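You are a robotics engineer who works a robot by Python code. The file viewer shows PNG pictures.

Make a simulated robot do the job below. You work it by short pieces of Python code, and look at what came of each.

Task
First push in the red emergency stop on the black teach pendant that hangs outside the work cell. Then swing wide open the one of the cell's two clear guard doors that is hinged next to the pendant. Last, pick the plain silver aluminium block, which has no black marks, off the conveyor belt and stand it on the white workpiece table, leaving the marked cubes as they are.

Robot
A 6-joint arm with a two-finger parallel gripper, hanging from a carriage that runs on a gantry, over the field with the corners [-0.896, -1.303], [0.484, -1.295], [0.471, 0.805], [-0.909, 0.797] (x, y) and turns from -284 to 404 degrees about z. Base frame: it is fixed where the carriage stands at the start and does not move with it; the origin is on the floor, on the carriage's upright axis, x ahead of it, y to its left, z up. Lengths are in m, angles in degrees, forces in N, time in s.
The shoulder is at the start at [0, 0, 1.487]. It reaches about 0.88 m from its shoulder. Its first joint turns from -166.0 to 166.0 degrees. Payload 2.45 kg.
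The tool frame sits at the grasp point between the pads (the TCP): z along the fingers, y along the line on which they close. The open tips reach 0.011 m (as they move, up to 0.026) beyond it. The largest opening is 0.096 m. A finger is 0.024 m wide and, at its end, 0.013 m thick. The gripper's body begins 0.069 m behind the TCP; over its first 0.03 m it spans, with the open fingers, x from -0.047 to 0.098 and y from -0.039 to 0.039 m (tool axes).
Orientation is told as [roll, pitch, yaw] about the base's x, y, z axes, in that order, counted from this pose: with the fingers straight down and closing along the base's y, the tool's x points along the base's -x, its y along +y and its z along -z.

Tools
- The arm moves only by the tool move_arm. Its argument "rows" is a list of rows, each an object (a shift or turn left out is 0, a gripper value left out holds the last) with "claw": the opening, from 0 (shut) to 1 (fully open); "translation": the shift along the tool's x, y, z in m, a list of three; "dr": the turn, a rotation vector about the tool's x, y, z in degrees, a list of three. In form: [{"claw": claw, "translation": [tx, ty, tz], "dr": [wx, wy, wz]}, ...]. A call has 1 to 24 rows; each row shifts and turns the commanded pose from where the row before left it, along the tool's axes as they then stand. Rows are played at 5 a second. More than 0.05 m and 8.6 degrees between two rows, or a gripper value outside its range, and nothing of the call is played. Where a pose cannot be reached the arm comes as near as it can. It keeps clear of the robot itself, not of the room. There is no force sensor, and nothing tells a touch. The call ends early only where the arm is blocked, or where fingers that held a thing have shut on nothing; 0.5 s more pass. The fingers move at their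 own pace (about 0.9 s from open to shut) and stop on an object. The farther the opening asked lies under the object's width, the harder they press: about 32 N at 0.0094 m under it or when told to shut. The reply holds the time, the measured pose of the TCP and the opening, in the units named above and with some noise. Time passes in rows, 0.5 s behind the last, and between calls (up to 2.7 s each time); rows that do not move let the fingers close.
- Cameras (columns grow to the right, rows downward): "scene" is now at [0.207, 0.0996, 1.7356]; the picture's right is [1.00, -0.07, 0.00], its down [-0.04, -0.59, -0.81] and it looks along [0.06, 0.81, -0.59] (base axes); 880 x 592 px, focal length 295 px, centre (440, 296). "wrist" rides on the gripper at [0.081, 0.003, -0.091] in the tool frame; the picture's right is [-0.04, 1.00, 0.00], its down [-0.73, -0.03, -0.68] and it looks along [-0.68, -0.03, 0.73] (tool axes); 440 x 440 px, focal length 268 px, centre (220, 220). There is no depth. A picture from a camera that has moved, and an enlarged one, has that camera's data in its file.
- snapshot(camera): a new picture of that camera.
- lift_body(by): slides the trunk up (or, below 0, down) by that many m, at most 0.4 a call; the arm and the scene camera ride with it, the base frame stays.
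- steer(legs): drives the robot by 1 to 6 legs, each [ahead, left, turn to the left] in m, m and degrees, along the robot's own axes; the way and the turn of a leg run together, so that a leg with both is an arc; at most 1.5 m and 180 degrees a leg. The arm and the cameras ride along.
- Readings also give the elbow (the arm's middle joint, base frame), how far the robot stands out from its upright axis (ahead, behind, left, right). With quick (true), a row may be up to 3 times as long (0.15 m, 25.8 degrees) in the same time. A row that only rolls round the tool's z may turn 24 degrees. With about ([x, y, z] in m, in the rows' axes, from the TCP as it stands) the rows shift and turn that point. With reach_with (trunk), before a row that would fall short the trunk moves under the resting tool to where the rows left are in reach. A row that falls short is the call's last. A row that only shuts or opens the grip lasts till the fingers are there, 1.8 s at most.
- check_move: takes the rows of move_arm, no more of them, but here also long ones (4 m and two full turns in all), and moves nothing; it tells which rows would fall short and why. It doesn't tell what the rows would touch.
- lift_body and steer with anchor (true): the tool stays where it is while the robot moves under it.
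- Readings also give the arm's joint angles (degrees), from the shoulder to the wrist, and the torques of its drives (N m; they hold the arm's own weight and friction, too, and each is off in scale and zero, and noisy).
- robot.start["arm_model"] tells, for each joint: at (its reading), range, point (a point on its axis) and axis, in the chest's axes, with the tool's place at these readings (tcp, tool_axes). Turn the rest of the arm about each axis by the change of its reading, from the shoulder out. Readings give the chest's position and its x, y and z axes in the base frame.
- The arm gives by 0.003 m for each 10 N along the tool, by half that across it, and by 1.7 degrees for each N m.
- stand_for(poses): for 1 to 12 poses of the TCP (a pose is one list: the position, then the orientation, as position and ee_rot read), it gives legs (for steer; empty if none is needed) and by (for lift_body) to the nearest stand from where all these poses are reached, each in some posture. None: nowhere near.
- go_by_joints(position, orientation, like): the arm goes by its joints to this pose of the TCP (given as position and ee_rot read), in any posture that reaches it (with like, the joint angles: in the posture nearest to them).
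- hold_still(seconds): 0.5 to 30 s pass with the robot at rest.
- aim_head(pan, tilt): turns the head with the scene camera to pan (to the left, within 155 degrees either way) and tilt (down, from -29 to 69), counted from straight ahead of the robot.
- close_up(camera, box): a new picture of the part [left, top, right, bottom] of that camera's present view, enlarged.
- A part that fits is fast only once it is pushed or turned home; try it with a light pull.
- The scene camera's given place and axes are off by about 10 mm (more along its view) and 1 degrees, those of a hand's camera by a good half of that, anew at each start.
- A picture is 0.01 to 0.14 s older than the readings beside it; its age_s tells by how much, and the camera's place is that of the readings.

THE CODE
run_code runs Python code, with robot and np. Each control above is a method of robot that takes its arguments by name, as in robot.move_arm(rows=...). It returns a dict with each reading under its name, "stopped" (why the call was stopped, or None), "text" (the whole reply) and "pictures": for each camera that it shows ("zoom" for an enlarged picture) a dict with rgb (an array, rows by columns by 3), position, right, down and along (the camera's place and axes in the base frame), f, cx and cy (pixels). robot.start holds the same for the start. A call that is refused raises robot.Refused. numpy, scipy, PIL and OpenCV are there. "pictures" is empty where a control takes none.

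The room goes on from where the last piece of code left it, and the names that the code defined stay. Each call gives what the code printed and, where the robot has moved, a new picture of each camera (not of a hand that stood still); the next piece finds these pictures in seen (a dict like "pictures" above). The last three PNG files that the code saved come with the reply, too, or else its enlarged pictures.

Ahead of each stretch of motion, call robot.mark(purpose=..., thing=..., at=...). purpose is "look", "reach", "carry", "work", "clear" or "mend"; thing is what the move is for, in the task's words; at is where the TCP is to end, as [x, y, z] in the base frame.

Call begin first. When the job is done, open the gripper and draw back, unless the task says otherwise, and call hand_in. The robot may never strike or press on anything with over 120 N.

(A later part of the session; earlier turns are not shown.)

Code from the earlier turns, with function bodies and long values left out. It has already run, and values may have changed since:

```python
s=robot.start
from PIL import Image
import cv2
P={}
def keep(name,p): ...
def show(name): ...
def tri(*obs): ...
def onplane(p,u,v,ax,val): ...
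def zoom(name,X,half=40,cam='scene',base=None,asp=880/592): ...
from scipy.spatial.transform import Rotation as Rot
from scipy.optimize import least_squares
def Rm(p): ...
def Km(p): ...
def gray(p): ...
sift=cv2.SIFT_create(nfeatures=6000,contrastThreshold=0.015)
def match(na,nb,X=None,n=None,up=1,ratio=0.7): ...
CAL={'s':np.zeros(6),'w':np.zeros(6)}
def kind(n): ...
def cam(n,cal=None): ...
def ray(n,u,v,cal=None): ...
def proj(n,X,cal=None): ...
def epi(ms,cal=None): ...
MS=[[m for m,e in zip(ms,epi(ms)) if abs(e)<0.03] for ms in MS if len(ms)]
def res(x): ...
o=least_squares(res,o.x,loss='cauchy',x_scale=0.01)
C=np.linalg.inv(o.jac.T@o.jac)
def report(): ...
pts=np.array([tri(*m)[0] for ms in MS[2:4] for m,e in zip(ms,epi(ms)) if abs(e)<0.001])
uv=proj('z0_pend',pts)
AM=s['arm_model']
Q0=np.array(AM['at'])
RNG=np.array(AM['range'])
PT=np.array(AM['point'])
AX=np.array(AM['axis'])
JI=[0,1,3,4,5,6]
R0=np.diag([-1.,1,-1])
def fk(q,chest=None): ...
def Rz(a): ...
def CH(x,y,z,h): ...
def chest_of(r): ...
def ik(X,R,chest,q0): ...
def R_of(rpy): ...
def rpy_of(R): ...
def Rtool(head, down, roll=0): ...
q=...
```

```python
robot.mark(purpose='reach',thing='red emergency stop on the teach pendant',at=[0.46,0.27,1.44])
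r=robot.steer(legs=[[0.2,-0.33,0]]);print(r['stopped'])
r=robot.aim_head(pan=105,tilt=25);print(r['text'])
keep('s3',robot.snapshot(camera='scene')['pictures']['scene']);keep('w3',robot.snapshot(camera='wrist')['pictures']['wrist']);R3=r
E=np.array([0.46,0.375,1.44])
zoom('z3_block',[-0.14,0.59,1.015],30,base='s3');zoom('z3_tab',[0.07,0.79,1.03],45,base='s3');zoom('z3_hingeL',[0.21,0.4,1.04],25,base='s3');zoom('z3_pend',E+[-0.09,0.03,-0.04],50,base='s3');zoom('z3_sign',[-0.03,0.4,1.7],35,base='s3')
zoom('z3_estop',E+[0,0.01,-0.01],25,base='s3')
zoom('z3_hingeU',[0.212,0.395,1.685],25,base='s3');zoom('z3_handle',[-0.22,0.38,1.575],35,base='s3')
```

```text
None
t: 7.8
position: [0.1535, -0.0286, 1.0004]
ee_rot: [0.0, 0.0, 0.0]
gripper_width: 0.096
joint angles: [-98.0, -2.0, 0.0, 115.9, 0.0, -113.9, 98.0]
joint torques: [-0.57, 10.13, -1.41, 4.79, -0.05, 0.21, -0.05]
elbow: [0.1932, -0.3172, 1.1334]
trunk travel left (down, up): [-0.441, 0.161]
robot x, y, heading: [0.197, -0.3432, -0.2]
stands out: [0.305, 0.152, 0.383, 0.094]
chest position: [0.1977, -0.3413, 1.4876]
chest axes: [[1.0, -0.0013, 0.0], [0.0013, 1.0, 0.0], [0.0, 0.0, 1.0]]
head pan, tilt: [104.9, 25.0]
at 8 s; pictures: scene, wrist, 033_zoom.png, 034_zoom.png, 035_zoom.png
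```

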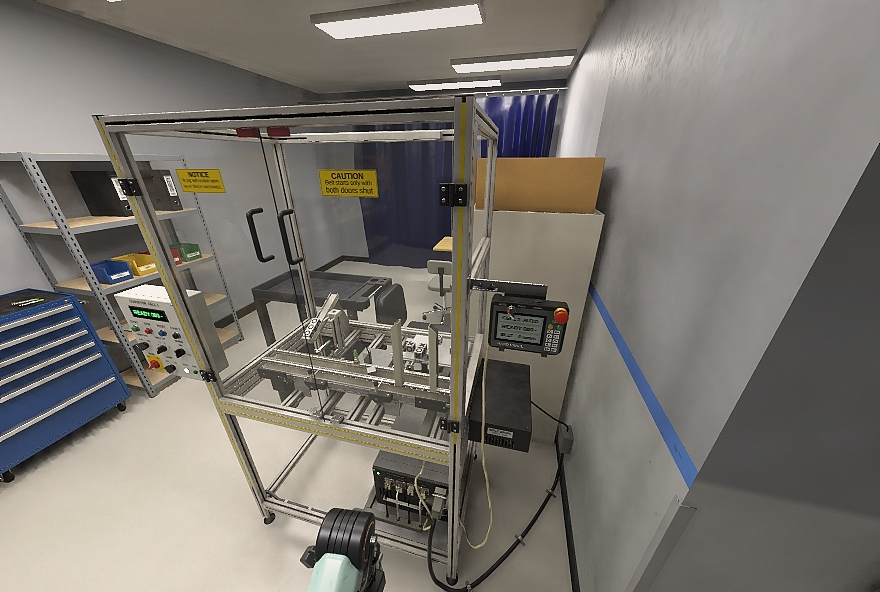

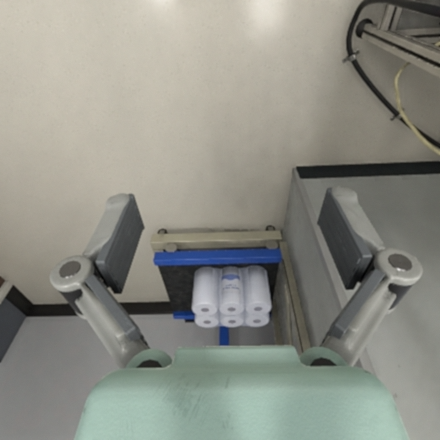

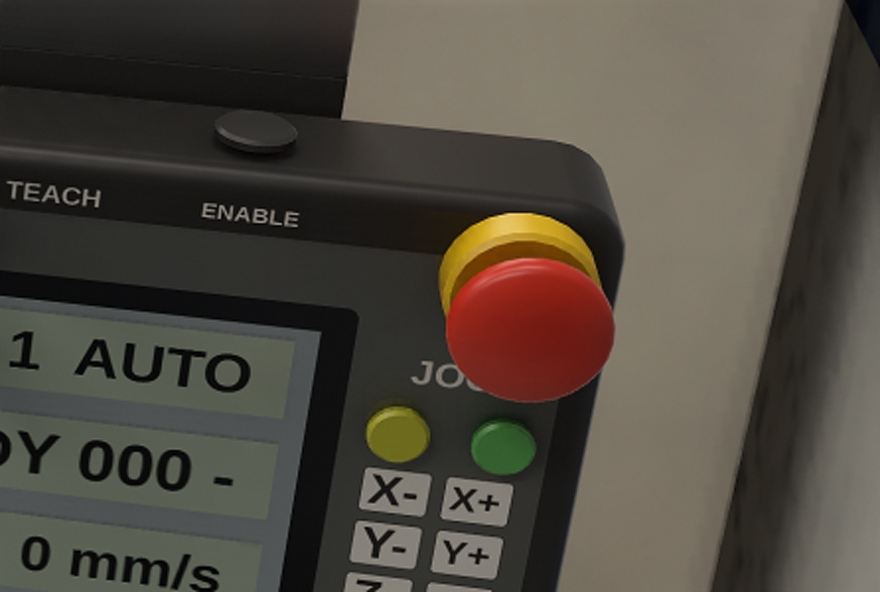

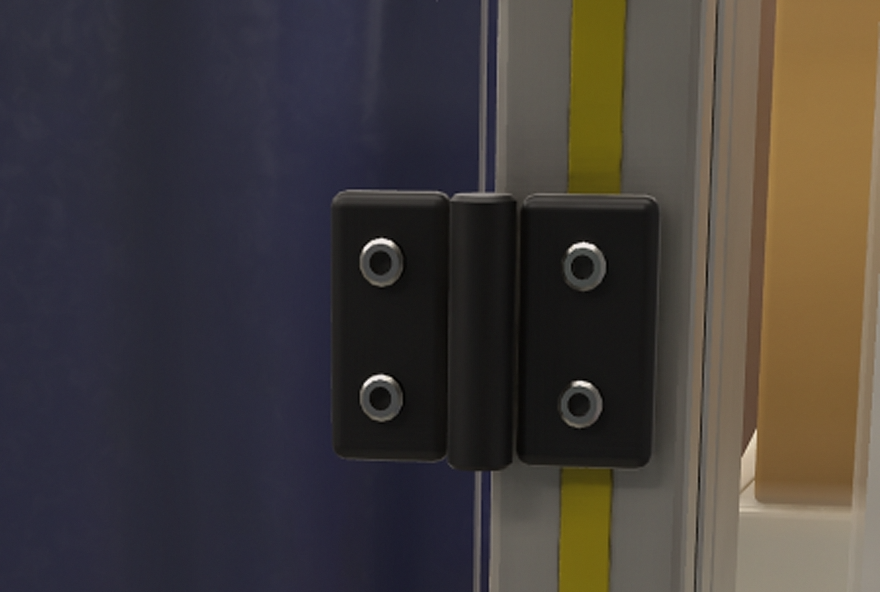

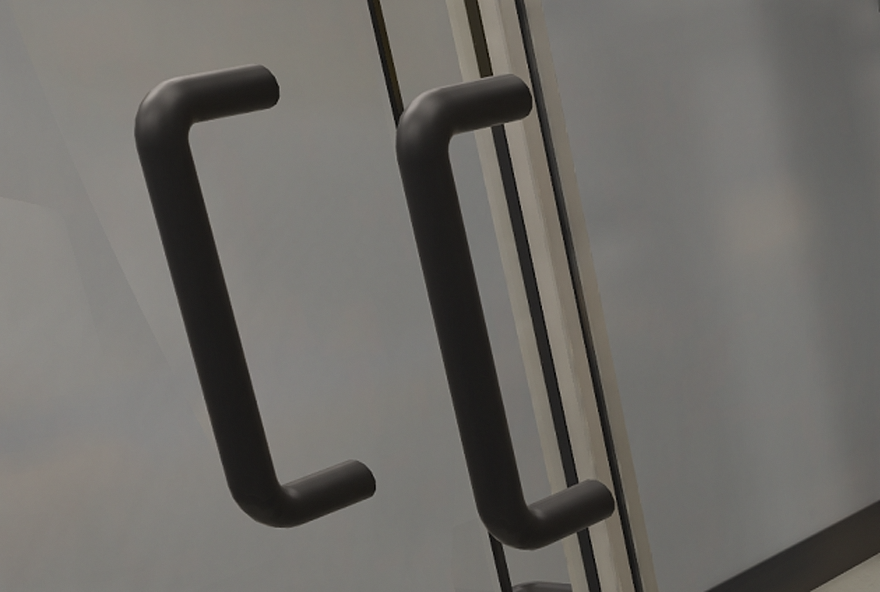

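```python
for n in ['z3_block','z3_tab']: show(n)
def side(names,out='side.png',h=None):
    ims=[np.asarray(P[n]['rgb']).astype(np.uint8) for n in names]
    h=h or min(i.shape[0] for i in ims)
    ims=[cv2.resize(i,(int(i.shape[1]*h/i.shape[0]),h)) for i in ims]
    Image.fromarray(np.hstack(ims)).save(out)
side(['z0_hingeL','z3_hingeL'])
print({k:v for k,v in P['s3'].items() if k not in('rgb','_R')})
```

```text
{'position': array([ 0.3705, -0.2392,  1.7554]), 'right': array([0.9668, 0.2557, 0.    ]), 'down': array([ 0.1079, -0.4078, -0.9067]), 'along': array([-0.2318,  0.8765, -0.4218]), 'f': 294.9, 'cx': 440.0, 'cy': 296.0, 'age_s': 0.034}
at 8 s; pictures: z3_block.png, z3_tab.png, side.png
```

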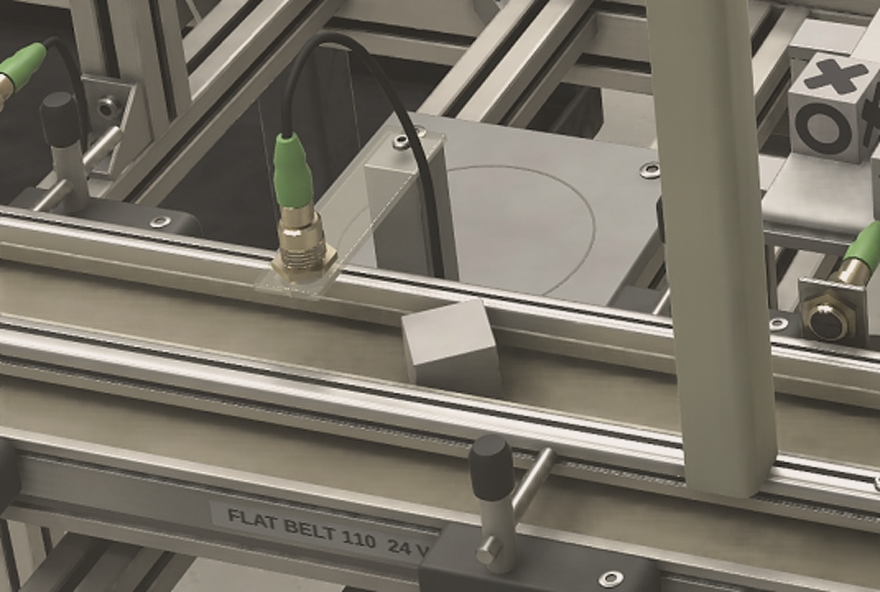

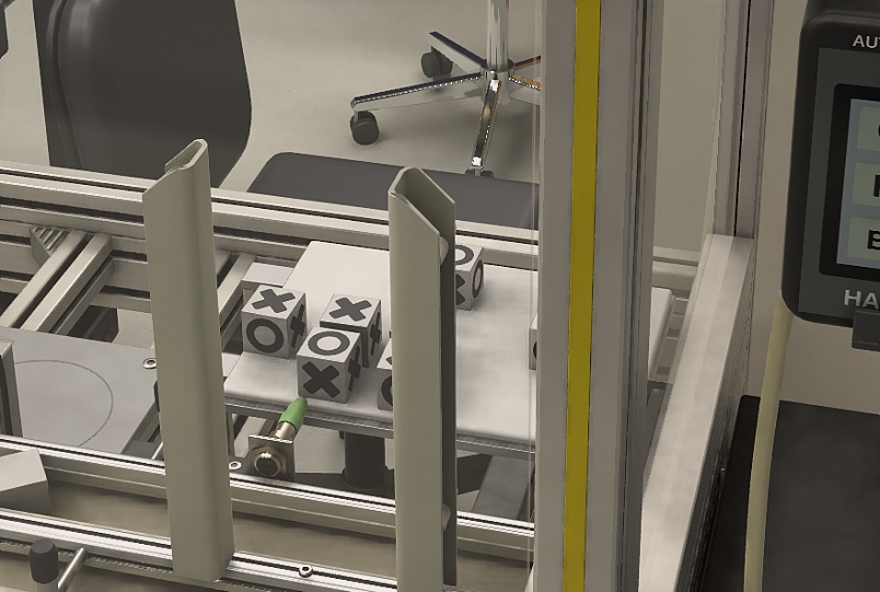

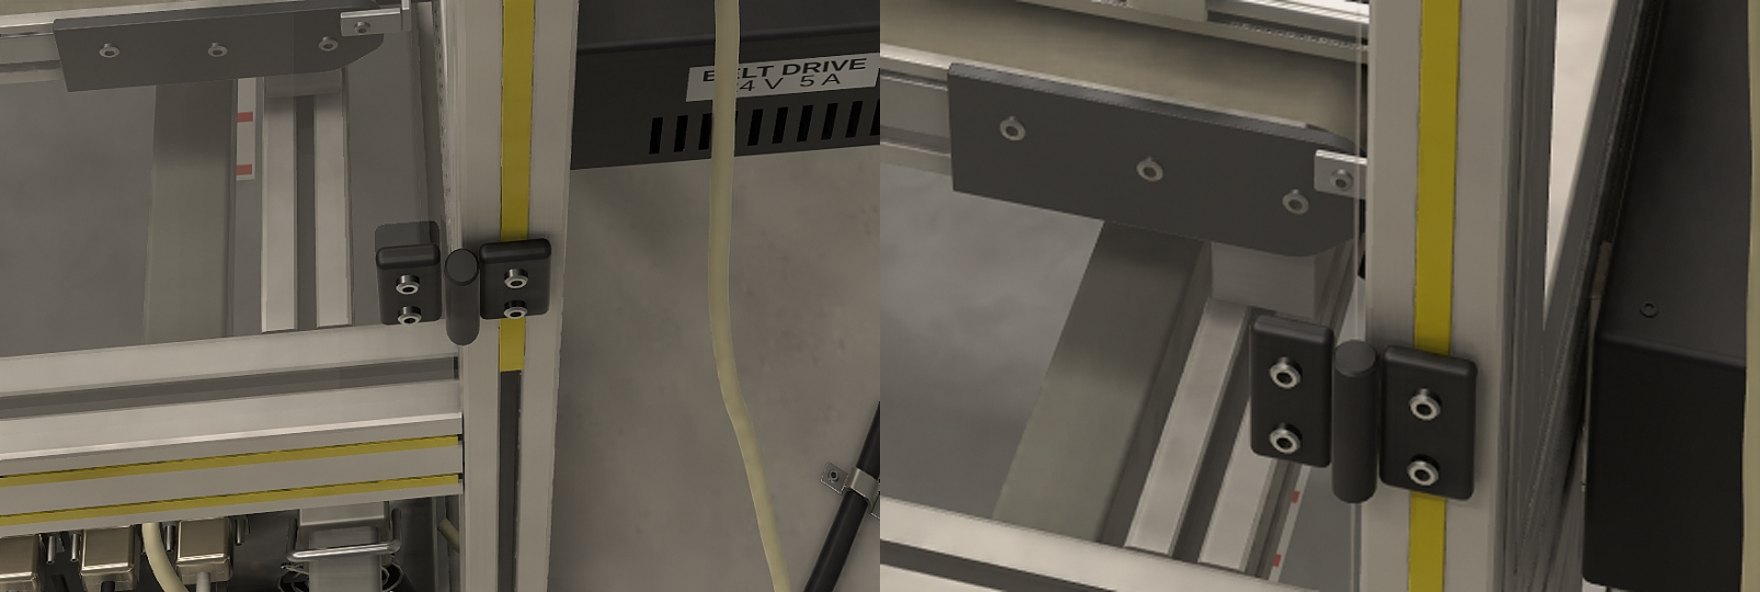

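```python
OB={
'signTL':[('s0',37,83),('s1',471,176),('s3',319,170)],
'signTR':[('s0',225,82),('s1',593,179),('s3',377,170)],
'hU_LU':[('z0_hingeU',303,210),('z1_hingeU',456,191),('z3_hingeU',380,263)],
'hU_LL':[('z0_hingeU',311,393),('z1_hingeU',362,371),('z3_hingeU',380,398)],
'hU_RL':[('z0_hingeU',564,389),('z1_hingeU',835,442),('z2_hingeU',402,401),('z3_hingeU',579,404)],
'hU_RU':[('z0_hingeU',568,208),('z2_hingeU',261,201),('z3_hingeU',582,267)],
'hU_top':[('z0_hingeU',434,111),('z1_hingeU',748,113),('z3_hingeU',482,196)],
'hL_top':[('z0_hingeL',461,266),('z3_hingeL',475,355)],
'hL_LU':[('z0_hingeL',408,287),('z3_hingeL',404,375)],
'hL_RU':[('z0_hingeL',516,281),('z3_hingeL',544,407)],
'hL_RL':[('z0_hingeL',515,313),('z3_hingeL',541,473)],
'blk0':[('z0_block',344,286),('z1_block',349,235),('z3_block',401,317)],
'blk1':[('z0_block',456,220),('z1_block',457,239),('z3_block',481,298)],
'blk2':[('z0_block',500,294),('z1_block',470,337),('z3_block',496,345)],
'blk3':[('z0_block',384,363),('z1_block',354,332),('z3_block',414,365)],
'tabFR':[('z0_tab2',781,456),('z1_tab',665,521)],
'tabBR':[('z0_tab2',762,158),('z1_tab',717,262),('z3_tab',672,290)],
'tabBL':[('z0_tab2',219,188),('z1_tab',263,49),('z3_tab',311,241)],
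'cubeOf':[('z0_tab2',308,388),('z1_tab',290,226),('z3_tab',329,343)],
'cubeX2':[('z0_tab2',324,319),('z1_tab',316,184),('z3_tab',351,309)],
'cubeX1':[('z0_tab2',202,330),('z3_tab',274,300)],
'cubeOb':[('z0_tab2',452,185),('z1_tab',443,140)],
'cubeXr':[('z0_tab2',635,261),('z1_tab',581,289)],
'cubeXf':[('z0_tab2',432,380),('z1_tab',386,278)],
'estop':[('z0_estop',494,332),('z2_estop',421,344),('z3_estop',530,330)],
'yellow':[('z0_estop',278,406),('z2_estop',310,482),('z3_estop',398,437)],
'green':[('z0_estop',381,399),('z2_estop',389,438),('z3_estop',504,449)],
'scrTR':[('z0_estop',212,325),('z2_estop',215,441),('z3_estop',321,332)],
'enable':[('z0_estop',141,124),('z2_estop',66,297),('z3_estop',256,129)],
'rootL':[('z0_left',200,285),('z1_handle',550,482),('z3_handle',599,499)],
'rootU':[('z1_handle',541,123),('z3_handle',519,95)],
'lrootU':[('z1_handle',348,85),('z3_handle',266,86)],
'postL':[('z0_tab2',88,264),('z1_tab',226,78),('z3_tab',201,140)],
'postR':[('z0_tab2',472,240),('z1_tab',503,221),('z3_tab',409,167)],
'postLf':[('z0_tab2',9,386),('z1_tab',146,128),('z3_tab',143,195)],
'postRf':[('z0_tab2',546,350),('z1_tab',545,338),('z3_tab',441,239)],
'railscrew':[('z0_tab',508,431),('z1_tab',240,549),('z3_tab',305,570)],
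'platescrew':[('z0_tab',325,241),('z1_tab',71,111),('z3_block',651,169)],
'sensscrew':[('z0_block',272,8),('z3_block',402,139)],
'senstop':[('z0_block',98,116),('z3_block',287,137)],
'knob':[('z0_block',542,516),('z3_block',490,446)],
'cs1':[('z0_hingeL',109,51),('z3_hingeL',132,130)],
'cs2':[('z0_hingeL',328,45),('z3_hingeL',415,203)],
}
import re
def station(n): return ('w' if n[0]=='w' else 's')+re.match(r'[a-z]+(\d*)',n).group(1)
ST={}
def cam(n,cal=None):
    cal=cal or CAL
    p=P[n];e=cal[kind(n)]
    if '_R' not in p: p['_R']=Rm(p)
    R=p['_R'];st=cal.get(station(n)) if station(n) not in 'sw' else None
    if st is None: st=np.zeros(6)
    return p['position']+R@e[3:]+st[3:],Rot.from_rotvec(st[:3]).as_matrix()@R@Rot.from_rotvec(e[:3]).as_matrix()
LOOSE={'estop':4,'rootL':3,'rootU':3,'lrootU':3,'postL':3,'postR':3,'postRf':3,'senstop':3,'yellow':2,'green':2,'enable':2}
KNOWN=[]  # (pic,u,v,X,sigma px)
def cons(X):
    r=[]
    for a_,b_ in [('hU_top','hL_top'),('hU_LU','hL_LU'),('hU_RU','hL_RU')]: r+=list((X[a_]-X[b_])[:2]/0.001)
    for a_,b_ in [('tabBR','tabBL'),('tabFR','tabBL'),('rootU','lrootU'),('cubeOf','cubeOb'),('cubeOf','cubeXr'),('cubeOf','cubeXf'),('cubeOf','cubeX1')]: r.append((X[a_]-X[b_])[2]/0.001)
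    return r
def BA(verbose=True):
    global X3
    names=list(OB);sts=sorted({station(o[0]) for n in names for o in OB[n]}|{station(k[0]) for k in KNOWN})
    x0=np.r_[CAL['s'],CAL['w'],np.concatenate([CAL.get(t,np.zeros(6)) for t in sts]),np.concatenate([tri(*OB[n])[0] for n in names])]
    def un(x):
        cal={'s':x[:6],'w':x[6:12]}
        for i,t in enumerate(sts): cal[t]=x[12+6*i:18+6*i]
        return cal,dict(zip(names,x[12+6*len(sts):].reshape(-1,3)))
    pics={o[0] for n in names for o in OB[n]}|{k[0] for k in KNOWN}
    def f(x,det=False):
        cal,X=un(x);cs={n:cam(n,cal) for n in pics};r=[];D={}
        def pj(n,Y):
            c,R=cs[n];d=(Y-c)@R;p=P[n];return np.array([p['cx']+p['f']*d[0]/d[2],p['cy']+p['f']*d[1]/d[2]])
        for n in names:
            for pic,u,v in OB[n]:
                e=pj(pic,X[n])-[u,v];r+=list(e/((0.7 if P[pic]['f']<400 else 1.2)*LOOSE.get(n,1)));D.setdefault(n,[]).append(round(float(np.linalg.norm(e)),1))
        for pic,u,v,Y,sg in KNOWN:
            e=pj(pic,np.array(Y))-[u,v];r+=list(e/sg);D.setdefault('known',[]).append(e.round(1))
        r+=cons(X)
        for ms in MS[:2]: r+=list(epi(ms,cal)*295/1.0)
        r+=list(x[:3]/0.012)+list(x[3:6]/[0.007,0.007,0.012])+list(x[6:9]/0.007)+list(x[9:12]/[0.004,0.004,0.007])
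        for t in sts: r+=list(cal[t]/[0.001,0.001,0.002,0.001,0.001,0.001])
        return D if det else np.array(r)
    o=least_squares(f,x0,loss='soft_l1',f_scale=2,x_scale=0.003,max_nfev=40)
    cal,X3=un(o.x);CAL.update(cal);D=f(o.x,True)
    sd=np.sqrt(np.diag(np.linalg.inv(o.jac.T@o.jac)));_,S=un(sd)
    print('scene',np.degrees(cal['s'][:3]),cal['s'][3:],'wrist',np.degrees(cal['w'][:3]),cal['w'][3:],'sd',sd[:12])
    for n in names:
        if verbose is True or n in (verbose or []): print(n,X3[n],S[n],D[n])
    print(D.get('known'))
MS=[[m for m,e in zip(ms,epi(ms)) if abs(e)<0.003] for ms in MS]
BA()
print({k:v for k,v in CAL.items()})
```

```text
scene [0.3322 0.1028 0.2382] [-0.0112  0.0002  0.0014] wrist [-0. -0.  0.] [-0. -0. -0.] sd [0.001  0.0027 0.0017 0.0014 0.0057 0.0035 0.007  0.007  0.007  0.004  0.004  0.007 ]
signTL [-0.1167  0.4286  1.7365] [0.0045 0.0051 0.0066] [0.3, 0.4, 0.7]
signTR [0.0352 0.4271 1.7371] [0.0026 0.0044 0.0066] [0.2, 0.1, 0.8]
hU_LU [0.1951 0.416  1.6988] [0.002  0.0021 0.0065] [0.5, 0.4, 0.3]
hU_LL [0.1951 0.4157 1.6749] [0.002  0.0022 0.0065] [0.4, 0.2, 0.6]
hU_RL [0.2331 0.415  1.6749] [0.002  0.0021 0.0065] [0.8, 0.2, 0.3, 0.7]
hU_RU [0.233  0.4157 1.6988] [0.002  0.0021 0.0065] [0.5, 0.4, 0.3]
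hU_top [0.214  0.4171 1.7107] [0.002  0.0021 0.0065] [0.5, 0.7, 0.9]
hL_top [0.2139 0.417  1.0176] [0.002  0.0021 0.0063] [0.7, 0.5]
hL_LU [0.195  0.4164 1.0059] [0.002  0.0021 0.0063] [0.4, 0.2]
hL_RU [0.233  0.4158 1.0055] [0.0021 0.0021 0.0063] [0.2, 0.2]
hL_RL [0.2328 0.4154 0.9817] [0.0021 0.0022 0.0063] [0.0, 0.0]
blk0 [-0.1824  0.6297  0.9806] [0.003  0.0035 0.0067] [0.7, 0.8, 0.8]
blk1 [-0.1565  0.65    0.9799] [0.003  0.0036 0.0067] [0.4, 0.4, 0.2]
blk2 [-0.1366  0.6239  0.9798] [0.0029 0.0034 0.0066] [0.1, 0.3, 0.6]
blk3 [-0.1638  0.6042  0.9793] [0.0029 0.0034 0.0066] [0.9, 1.1, 0.5]
tabFR [0.2047 0.741  0.9755] [0.0028 0.0043 0.0071] [2.2, 2.4]
tabBR [0.203  0.934  0.9755] [0.0033 0.0053 0.007 ] [1.0, 0.8, 0.3]
tabBL [-0.0705  0.9319  0.9755] [0.0036 0.0054 0.007 ] [0.7, 1.9, 0.7]
cubeOf [0.0017 0.7617 1.0123] [0.003  0.0042 0.0068] [0.1, 0.3, 0.7]
cubeX2 [0.0033 0.803  1.0114] [0.0031 0.0049 0.0071] [0.2, 0.5, 0.7]
cubeX1 [-0.05    0.7996  1.0123] [0.0032 0.0045 0.0068] [0.1, 0.2]
cubeOb [0.0536 0.8859 1.0122] [0.0033 0.0049 0.0069] [0.5, 0.5]
cubeXr [0.1424 0.8266 1.0124] [0.003  0.0046 0.0069] [1.8, 2.3]
cubeXf [0.0553 0.762  1.0124] [0.0029 0.0042 0.0069] [1.1, 1.2]
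estop [0.4765 0.3955 1.4308] [0.0025 0.0025 0.0064] [0.2, 0.1, 0.2]
yellow [0.4596 0.4159 1.3931] [0.0023 0.0022 0.0063] [1.1, 0.9, 0.8]
green [0.4796 0.4158 1.3932] [0.0024 0.0022 0.0063] [2.3, 2.9, 0.3]
scrTR [0.442  0.4182 1.4135] [0.0022 0.002  0.0063] [0.5, 0.5, 0.1]
enable [0.4253 0.433  1.4501] [0.0023 0.0022 0.0063] [0.3, 0.6, 0.6]
rootL [-0.2164  0.4277  1.5053] [0.0053 0.0056 0.0069] [3.4, 0.8, 1.3]
rootU [-0.2154  0.4279  1.6366] [0.0072 0.008  0.0067] [0.3, 0.4]
lrootU [-0.3085  0.4257  1.6365] [0.0084 0.0079 0.0067] [0.3, 0.2]
postL [-0.0094  0.6018  1.2488] [0.0033 0.0063 0.008 ] [0.7, 0.8, 0.4]
postR [0.1068 0.6049 1.2462] [0.0027 0.0059 0.0078] [4.7, 5.2, 2.3]
postLf [-0.0309  0.5714  1.229 ] [0.0026 0.0033 0.0065] [0.6, 0.5, 0.4]
postRf [0.1305 0.5792 1.2228] [0.0025 0.0051 0.0076] [0.3, 1.1, 1.3]
railscrew [0.0431 0.5904 0.9767] [0.0025 0.0033 0.0067] [0.8, 0.5, 0.7]
platescrew [-0.1829  0.8764  0.8841] [0.0039 0.0059 0.0076] [0.7, 0.5, 0.5]
sensscrew [-0.2204  0.7088  1.0094] [0.0035 0.0043 0.0069] [0.6, 1.0]
senstop [-0.225   0.6305  1.0626] [0.0048 0.006  0.0084] [0.2, 0.4]
knob [-0.0948  0.537   1.0084] [0.0026 0.003  0.0065] [0.5, 0.8]
cs1 [0.0729 0.55   0.9352] [0.0024 0.003  0.0066] [0.2, 0.1]
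cs2 [0.1652 0.5491 0.9288] [0.0024 0.0029 0.0066] [0.2, 0.2]
None
{'s': array([ 0.0058,  0.0018,  0.0042, -0.0112,  0.0002,  0.0014]), 'w': array([-0., -0.,  0., -0., -0., -0.]), 's0': array([-0.0002,  0.0001, -0.0003, -0.    , -0.0003,  0.    ]), 's1': array([-0.0003,  0.0002, -0.0001, -0.    ,  0.0001, -0.    ]), 's2': array([-0.    , -0.0003, -0.    ,  0.0001,  0.0003,  0.0001]), 's3': array([ 0.0002, -0.0001,  0.0004, -0.0001, -0.    , -0.0001])}
at 8 s; pictures: none, as the robot has not moved
```

```python
from scipy.spatial.transform import Slerp
from scipy.interpolate import PchipInterpolator, CubicSpline
pts=np.array([tri(*m)[0] for ms in MS[2:4] for m,e in zip(ms,epi(ms)) if abs(e)<0.001]);uv=proj('z0_pend',pts)
poly=np.array([(240,250),(600,215),(615,290),(575,425),(215,440)],np.float32)
q=pts[[cv2.pointPolygonTest(poly,tuple(map(float,u)),False)>0 and np.linalg.norm(u-[360,285])>60 for u in uv]]
f=least_squares(lambda x:(q[:,1]-x[0]-x[1]*(q[:,0]-0.477)-x[2]*(q[:,2]-1.43))/0.002,[0.42,0,0],loss='soft_l1');print('face',len(q),f.x)
def pose(r): return np.array(r['position']),R_of(r['ee_rot'])
def to_rows(p0,poses,claws=None):
    X,R=p0;rows=[]
    for i,(X2,R2) in enumerate(poses):
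        row={'translation':[float(v) for v in R.T@(X2-X)],'dr':[float(v) for v in Rot.from_matrix(R.T@R2).as_rotvec(degrees=True)]}
        if claws is not None and claws[i] is not None: row['claw']=float(np.clip(claws[i],0,1))
        rows.append(row);X,R=X2,R2
    return rows
def ease(n,a=0.2,b=0.25):
    t=(np.arange(n)+0.5)/n;v=np.minimum(1,np.minimum((t+0.02)/a if a else 1,(1.02-t)/b if b else 1));return np.cumsum(v)/v.sum()
def bez(ctrl,t):
    c=np.array(ctrl,float)
    while len(c)>1: c=c[:-1]*(1-t)+c[1:]*t
    return c[0]
def curve(p0,ctrl,R1,n,rend=1.0,rbeg=0.0,a=0.2,b=0.25):
    T=np.linspace(0,1,200);C=np.array([bez([p0[0]]+list(ctrl),t) for t in T]);L=np.r_[0,np.cumsum(np.linalg.norm(np.diff(C,axis=0),axis=1))];L/=max(L[-1],1e-9)
    sl=Slerp([0,1],Rot.from_matrix([p0[1],R1]))
    return [(np.array([np.interp(u,L,C[:,k]) for k in range(3)]),sl(float(np.clip((u-rbeg)/(rend-rbeg),0,1))).as_matrix()) for u in ease(n,a,b)]
def sim(r,poses,ch=None,q=None,every=1):
    ch=ch or chest_of(r);q=np.array(r['joint angles']) if q is None else q;Q=[]
    for i,(X,R) in enumerate(poses):
        q,e=ik(X,R,ch,q);Q.append(q);pt=fk(q,ch)[2]
        if every and (i%every==0 or i==len(poses)-1 or e>0.5): print(i,X.round(3),q[JI].round(),round(e,1),'elb',pt[2].round(2),'wr',pt[4].round(2))
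    return Q
def lim(rows): return max(np.linalg.norm(x['translation']) for x in rows),max(np.linalg.norm(x['dr']) for x in rows)
E=X3['estop'].copy()
goal=np.array([E[0],0.33,E[2]])
ps=curve(pose(r),[[0.36,0.03,1.2],[E[0],0.12,E[2]],goal],Rtool(90,0),22,rend=0.92)
cl=[None]*22
cl[8]=0
rows=to_rows(pose(r),ps,cl);print(lim(rows));sim(r,ps,every=2)
print(robot.check_move(rows=rows)['text'])
```

```text
face 267 [ 0.4187  0.0098 -0.0013]
(np.float64(0.039119437250698164), np.float64(7.290562036055155))
0 [ 0.159 -0.027  1.006] [ -98.   -2.  117.   -1. -114.   96.] 0.0 elb [ 0.19 -0.32  1.13] wr [ 0.16 -0.03  1.23]
2 [ 0.189 -0.018  1.036] [ -96.   -2.  123.   -6. -115.   87.] 0.3 elb [ 0.2  -0.32  1.13] wr [ 0.17 -0.04  1.26]
4 [ 0.238 -0.001  1.089] [ -91.   -2.  131.  -13. -114.   70.] 0.0 elb [ 0.2  -0.32  1.13] wr [ 0.19 -0.06  1.3 ]
6 [0.287 0.021 1.147] [ -85.    0.  138.  -15. -110.   53.] 0.0 elb [ 0.2  -0.3   1.13] wr [ 0.22 -0.07  1.34]
8 [0.332 0.046 1.205] [ -77.    4.  142.  -11. -104.   38.] 0.0 elb [ 0.21 -0.28  1.14] wr [ 0.26 -0.08  1.37]
10 [0.374 0.077 1.263] [-68.  10. 141.  -2. -98.  25.] 0.0 elb [ 0.23 -0.25  1.15] wr [ 0.3  -0.09  1.39]
12 [0.412 0.116 1.32 ] [-61.  17. 136.  10. -89.  14.] 0.0 elb [ 0.27 -0.22  1.16] wr [ 0.35 -0.07  1.41]
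14 [0.443 0.166 1.371] [-56.  24. 127.  21. -78.   2.] 0.0 elb [ 0.3  -0.19  1.18] wr [ 0.4  -0.04  1.43]
16 [0.466 0.229 1.41 ] [-55.  32. 111.  34. -64. -14.] 0.0 elb [ 0.33 -0.16  1.21] wr [0.45 0.01 1.43]
18 [0.475 0.289 1.428] [-56.  40.  96.  44. -54. -29.] 0.0 elb [ 0.34 -0.13  1.24] wr [0.47 0.07 1.43]
20 [0.476 0.323 1.431] [-58.  44.  88.  44. -51. -31.] 0.0 elb [ 0.34 -0.11  1.26] wr [0.48 0.1  1.43]
21 [0.476 0.33  1.431] [-58.  45.  86.  44. -50. -32.] 0.0 elb [ 0.34 -0.11  1.26] wr [0.48 0.11 1.43]
every row is in reach
at 8 s; pictures: scene, wrist
```

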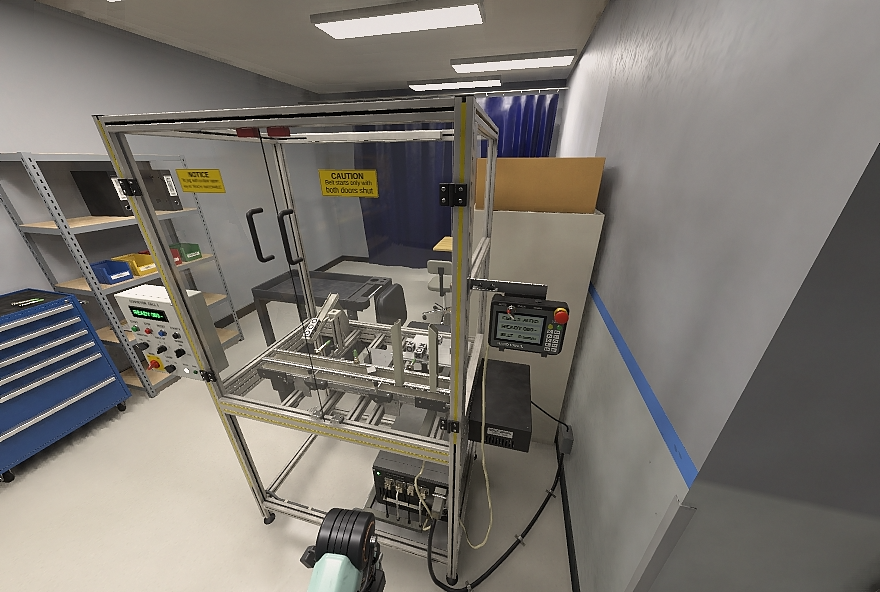

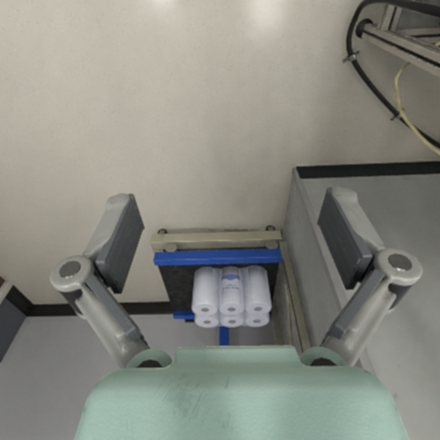

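```python
ps=curve(pose(r),[[0.34,0.09,1.19],[E[0],0.15,E[2]],goal],Rtool(90,0),22,rend=0.92)
rows=to_rows(pose(r),ps,cl);print(lim(rows));sim(r,ps,every=7)
robot.mark(purpose='reach',thing='red emergency stop on the teach pendant',at=list(map(float,goal)))
r=robot.move_arm(rows=rows);print(r['stopped'],r['text']);CMD=ps[-1]
keep('s4',robot.snapshot(camera='scene')['pictures']['scene']);keep('w4',robot.snapshot(camera='wrist')['pictures']['wrist']);R4=r
zoom('z4_estop',E+[0,-0.02,-0.0],25,base='s4')
zoom('wz4_estop',E+[0,-0.01,-0.01],70,cam='wrist',base='w4')
print(proj('z4_estop',E),proj('wz4_estop',E),proj('wz4_estop',X3['yellow']))
```

```text
(np.float64(0.03800916370325769), np.float64(7.290562036055155))
0 [ 0.159 -0.025  1.006] [ -98.   -2.  117.   -1. -114.   96.] 0.0 elb [ 0.19 -0.32  1.13] wr [ 0.16 -0.03  1.23]
7 [0.297 0.061 1.165] [ -84.    5.  134.  -15. -105.   48.] 0.0 elb [ 0.2  -0.28  1.14] wr [ 0.23 -0.05  1.34]
14 [0.433 0.181 1.359] [-59.  24. 125.  19. -75.   2.] 0.0 elb [ 0.29 -0.19  1.18] wr [ 0.39 -0.03  1.42]
21 [0.476 0.33  1.431] [-58.  45.  86.  44. -50. -32.] 0.0 elb [ 0.34 -0.11  1.26] wr [0.48 0.11 1.43]
None t: 12.7
position: [0.4783, 0.3294, 1.4315]
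ee_rot: [-60.8, -89.9, 150.7]
gripper_width: 0.0001
joint angles: [-58.1, 44.8, 0.0, 85.9, 43.6, -50.0, -31.6]
joint torques: [-1.05, 27.04, -1.09, 4.9, 0.48, 1.19, -0.08]
elbow: [0.3424, -0.1098, 1.2593]
joints allow a turn about the tool's z of: [200.0, -140.0]
trunk travel left (down, up): [-0.441, 0.161]
robot x, y, heading: [0.197, -0.3432, -0.2]
stands out: [0.334, 0.095, 0.696, 0.098]
chest position: [0.1977, -0.3413, 1.4876]
chest axes: [[1.0, -0.0013, 0.0], [0.0013, 1.0, -0.0001], [0.0, 0.0001, 1.0]]
head pan, tilt: [104.9, 24.9]
[434.4234 245.9105] [163.2864 244.4658] [245.1794   4.4161]
at 13 s; pictures: scene, wrist, 042_zoom.png, 043_zoom.png
```

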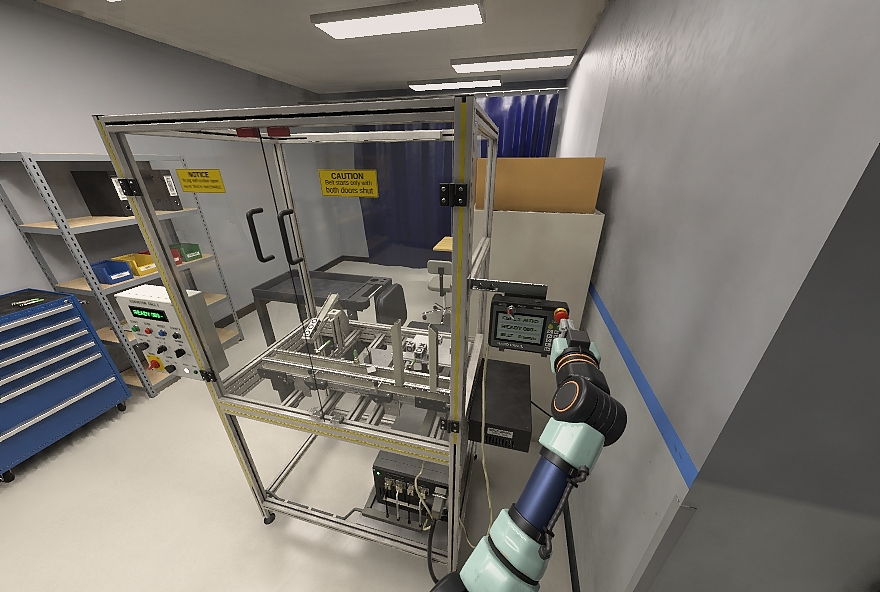

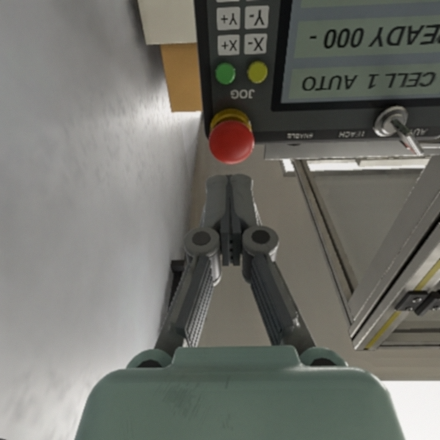

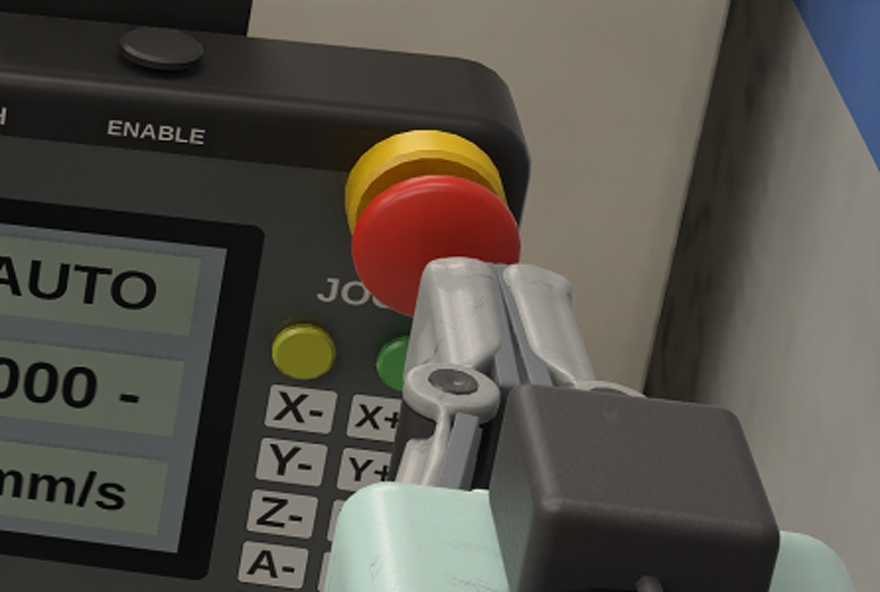

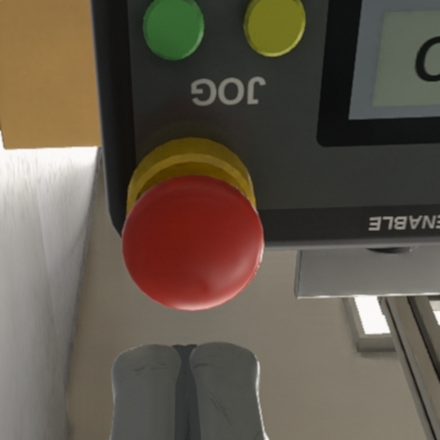

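```python
keep('wz4_hinge',robot.close_up(camera='wrist',box=[360,260,440,340])['pictures']['zoom'])
keep('wz4_pend',robot.close_up(camera='wrist',box=[190,0,360,170])['pictures']['zoom'])
side(['wz4_hinge','wz4_pend'],h=880)
for n in ['hU_RL','hU_RU','hU_LL','hU_LU']: print(n,proj('wz4_hinge',X3[n])*2)
X,R=pose(r)
print(proj('z4_estop',X+R@[-0.011,0,0.025]),proj('wz4_estop',X+R@[0.011,0,0.025]))
print(fk(np.array(r['joint angles']),chest_of(r))[0],X)
```

```text
hU_RL [647.2638 503.3207]
hU_RU [554.2572 599.3904]
hU_LL [978.1992 490.7438]
hU_LU [870.8935 591.3047]
[481.4826 297.4757] [150.2805 305.9636]
[0.4799 0.3288 1.4324] [0.4783 0.3294 1.4315]
at 13 s; pictures: side.png
```

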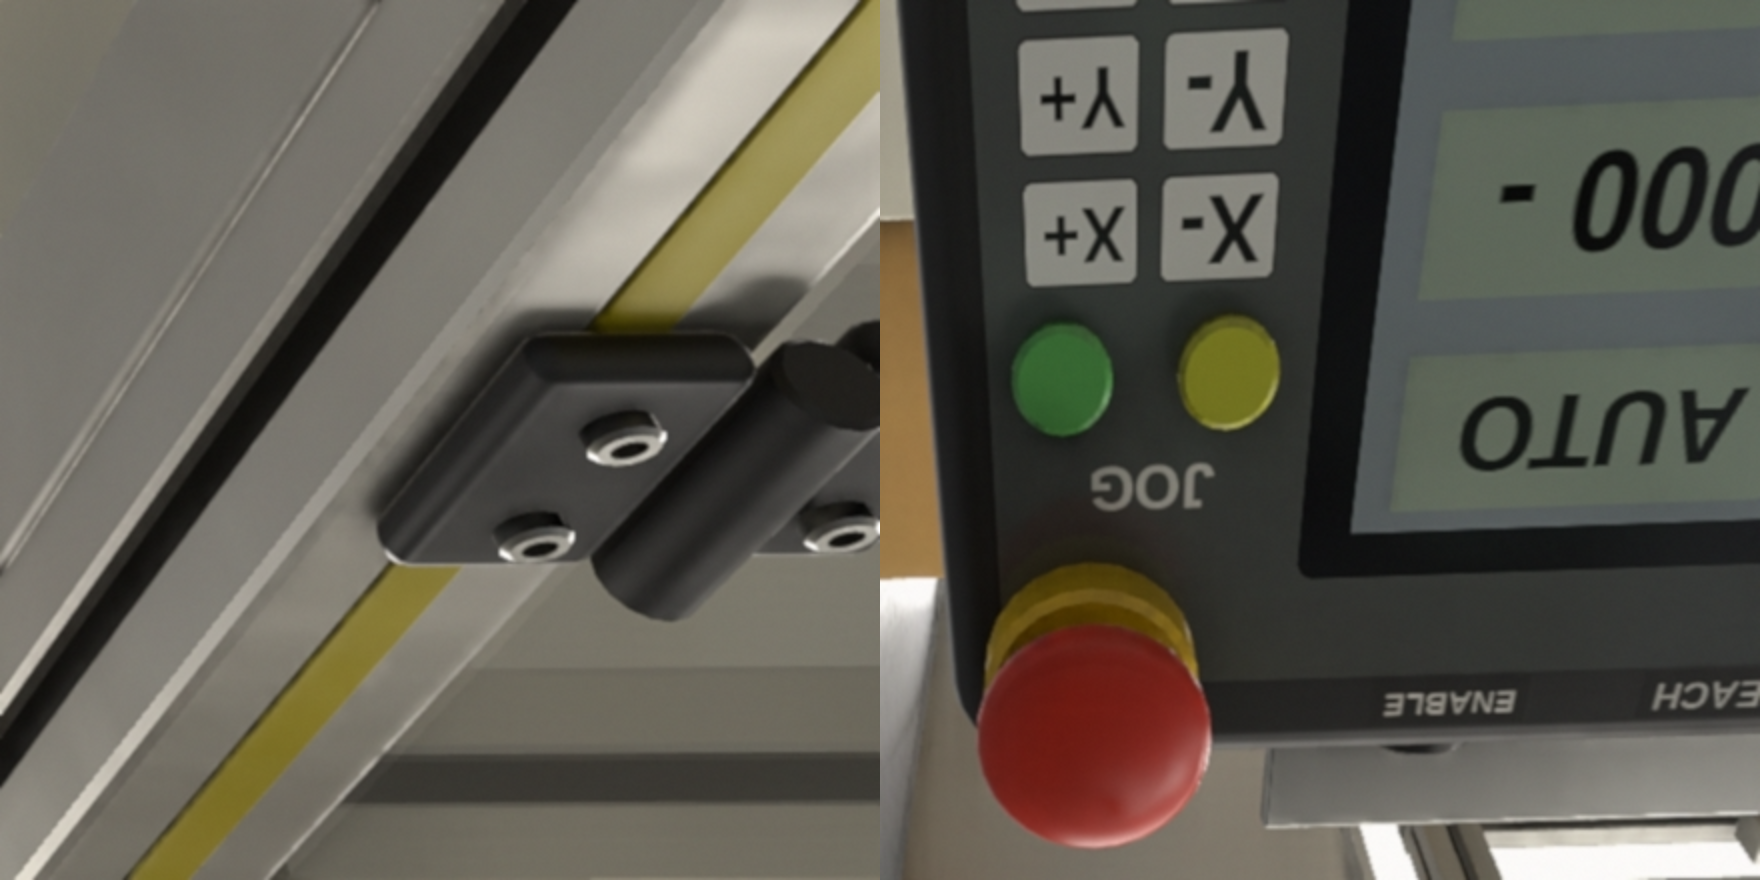

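```python
OB['hU_RL'].append(('wz4_hinge',629/2,449/2));OB['hU_RU'].append(('wz4_hinge',540/2,548/2));OB['hU_LU'].append(('wz4_hinge',845/2,537/2))
OB['estop'].append(('wz4_estop',193,243));OB['estop'].append(('z4_estop',436,247))
OB['yellow']+= [('wz4_pend',(1230-880)/2,376/2),('z4_estop',304,353)]
OB['green'].append(('wz4_pend',(1063-880)/2,383/2))
OB['scrTR']+=[('wz4_pend',(1351-880)/2,533/2),('z4_estop',227,249)]
KNOWN+= [('wz4_estop',185,344,X+R@[0.010,0,0.024],8),('z4_estop',499,264,X+R@[-0.011,0,0.024],6)]
X0,Rr0=pose(s)
KNOWN+=[('w0',133,194,X0+Rr0@[0.011,-0.048,0.011],2.5),('w0',328,188,X0+Rr0@[0.011,0.048,0.011],2.5),('w0',144,227,X0+Rr0@[-0.011,-0.048,0.011],2.5),('w0',318,221,X0+Rr0@[-0.011,0.048,0.011],2.5)]
BA(['estop','yellow','green','scrTR','hU_top','hU_RL','hU_RU','hU_LU','rootL','rootU','blk0','blk2','tabFR'])
```

```text
scene [0.3369 0.0979 0.2409] [-0.0121  0.006   0.0052] wrist [-0.206   0.3575  0.1239] [-0.0061 -0.004  -0.0117] sd [0.0009 0.0019 0.0013 0.001  0.0013 0.0012 0.0055 0.0044 0.0039 0.0012 0.0013 0.0017]
hU_LU [0.1941 0.4158 1.692 ] [0.0009 0.0015 0.0012] [0.5, 0.4, 0.2, 0.2]
hU_RL [0.2321 0.415  1.6681] [0.0009 0.0014 0.0012] [0.7, 0.4, 0.4, 0.6, 0.4]
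hU_RU [0.2321 0.4153 1.692 ] [0.0009 0.0014 0.0012] [0.4, 0.4, 0.2, 0.1]
hU_top [0.213  0.4169 1.7039] [0.0009 0.0015 0.0012] [0.7, 0.7, 1.0]
blk0 [-0.1827  0.6289  0.9751] [0.0023 0.0027 0.0029] [0.8, 0.8, 0.8]
blk2 [-0.1371  0.6231  0.9743] [0.0021 0.0026 0.0028] [0.1, 0.3, 0.6]
tabFR [0.2037 0.74   0.9701] [0.0014 0.0035 0.0037] [2.2, 2.4]
estop [0.4753 0.3957 1.424 ] [0.0009 0.0015 0.0011] [1.8, 0.9, 1.3, 2.2, 1.1]
yellow [0.4579 0.4149 1.3873] [0.0008 0.0014 0.001 ] [1.5, 0.7, 1.0, 0.7, 0.3]
green [0.4779 0.4149 1.3873] [0.0008 0.0015 0.0011] [2.4, 2.8, 0.9, 0.5]
scrTR [0.4405 0.4176 1.4073] [0.0007 0.0013 0.001 ] [0.5, 0.6, 0.1, 0.2, 0.2]
rootL [-0.2165  0.4272  1.499 ] [0.0051 0.0053 0.003 ] [3.4, 0.9, 1.2]
rootU [-0.2154  0.4272  1.63  ] [0.007  0.0077 0.0023] [0.2, 0.3]
[array([-1.9,  4. ]), array([-0.3,  6.1]), array([2. , 0.6]), array([-1.7, -0.1]), array([ 1. , -1.3]), array([-0.9, -0.9])]
at 13 s; pictures: none, as the robot has not moved
```

```python
E=X3['estop'].copy();Rt=Rtool(90,0)
ps=[(np.array([E[0],y,z]),Rt) for y,z in [(0.340,1.427),(0.351,1.4245),(0.359,1.424),(0.365,1.424),(0.370,1.424),(0.374,1.424),(0.377,1.424)]]
robot.mark(purpose='work',thing='red emergency stop on the teach pendant',at=list(map(float,ps[-1][0])))
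r=robot.move_arm(rows=to_rows(pose(r),ps));print(r['stopped'],r['text']);CMD=ps[-1]
keep('s5',robot.snapshot(camera='scene')['pictures']['scene']);keep('w5',robot.snapshot(camera='wrist')['pictures']['wrist']);R5=r
zoom('z5_estop',E+[-0.06,0,-0.03],40,base='s5')
zoom('wz5_estop',E+[0,0,-0.01],80,cam='wrist',base='w5')
```

```text
None t: 14.4
position: [0.4759, 0.3751, 1.4212]
ee_rot: [-26.9, -89.9, 116.9]
gripper_width: 0.0001
joint angles: [-60.9, 49.8, 0.0, 73.6, 45.3, -43.2, -36.5]
joint torques: [-2.7, 29.35, -1.33, 5.0, 0.5, 0.97, 0.02]
elbow: [0.3403, -0.0859, 1.288]
joints allow a turn about the tool's z of: [210.0, -130.0]
trunk travel left (down, up): [-0.441, 0.161]
robot x, y, heading: [0.1957, -0.3394, -0.1]
stands out: [0.332, 0.094, 0.742, 0.097]
chest position: [0.1978, -0.3422, 1.4872]
chest axes: [[1.0, -0.0016, 0.0001], [0.0016, 1.0, -0.0007], [-0.0001, 0.0007, 1.0]]
head pan, tilt: [104.9, 24.9]
at 15 s; pictures: scene, wrist, 050_zoom.png, 051_zoom.png
```

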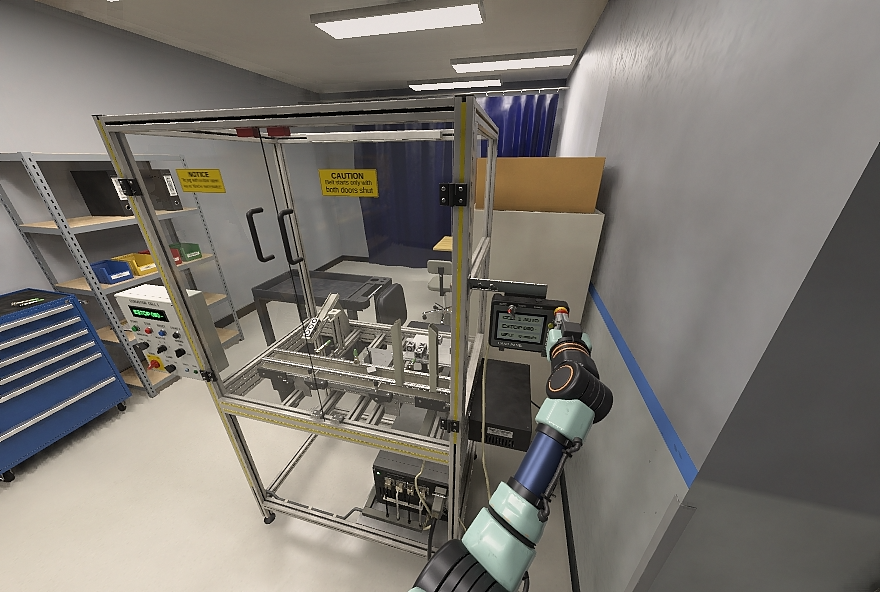

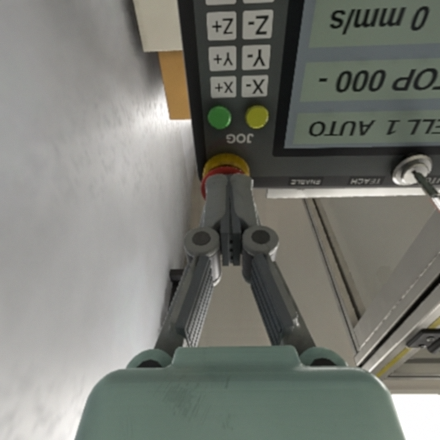

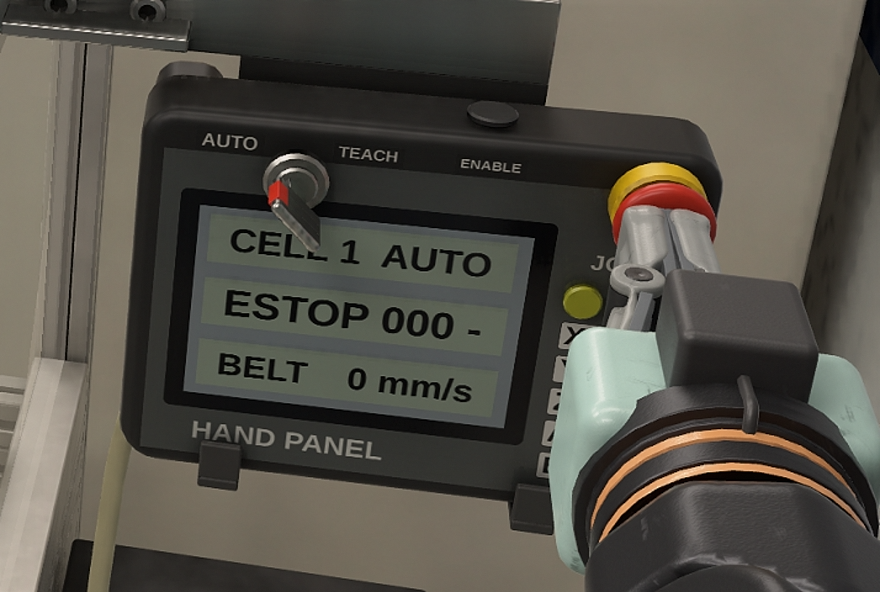

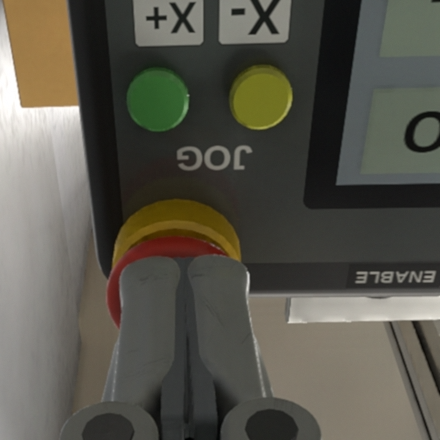

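```python
ps=[(np.array([E[0],y,1.424]),Rt) for y in (0.367,0.347,0.322,0.305)]
robot.mark(purpose='clear',thing='red emergency stop on the teach pendant',at=list(map(float,ps[-1][0])))
r=robot.move_arm(rows=to_rows(CMD,ps));print(r['stopped'],r['text']);CMD=ps[-1]
keep('s6',robot.snapshot(camera='scene')['pictures']['scene']);keep('w6',robot.snapshot(camera='wrist')['pictures']['wrist']);R6=r
zoom('z6_estop',E+[-0.06,0,-0.03],40,base='s6')
zoom('z6_top',[-0.25,0.43,1.87],30,base='s6')
zoom('z6_bot',[-0.25,0.43,0.92],30,base='s6')
# handle bar axis from two views
def vline(*obs):
    A=[];b=[]
    for o_ in obs:
        c,d=ray(*o_);n=np.array([-d[1],d[0]]);n/=np.linalg.norm(n);A.append(n);b.append(n@c[:2])
    x=np.linalg.lstsq(np.array(A),np.array(b),rcond=None)[0];return x,np.array(A)@x-b
print('bar',vline(('z1_handle',445,220),('z1_handle',459,460),('z3_handle',432,200),('z3_handle',486,450)))
print('gap',onplane('z1_handle',439,50,1,0.428),onplane('z3_handle',385,50,1,0.428),onplane('s3',258,127,1,0.428),onplane('s3',325,425,1,0.428))
print('dia',onplane('z1_handle',428,300,1,0.38)-onplane('z1_handle',472,300,1,0.38),44/P['z1_handle']['f'])
```

```text
None t: 15.8
position: [0.4735, 0.3065, 1.4222]
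ee_rot: [-5.8, -90.0, 95.8]
gripper_width: 0.0001
joint angles: [-57.2, 40.9, 0.0, 91.7, 43.4, -51.9, -30.4]
joint torques: [-0.43, 26.79, -1.2, 4.83, 0.53, 1.12, -0.09]
elbow: [0.336, -0.124, 1.2422]
joints allow a turn about the tool's z of: [200.0, -140.0]
trunk travel left (down, up): [-0.441, 0.161]
robot x, y, heading: [0.1956, -0.3392, -0.1]
stands out: [0.328, 0.095, 0.673, 0.097]
chest position: [0.1981, -0.3412, 1.4871]
chest axes: [[1.0, -0.0013, 0.0], [0.0013, 1.0, 0.0001], [0.0, -0.0001, 1.0]]
head pan, tilt: [104.9, 24.9]
bar (array([-0.2201,  0.3871]), array([ 0.0001, -0.0001,  0.0003, -0.0003]))
gap [-0.2626  0.428   1.6475] [-0.2624  0.428   1.6421] [-0.2628  0.428   1.8221] [-0.265   0.428   0.8487]
dia [-0.0203  0.     -0.0047] 0.028983597918450697
at 16 s; pictures: scene, wrist, 056_zoom.png, 057_zoom.png, 058_zoom.png
```

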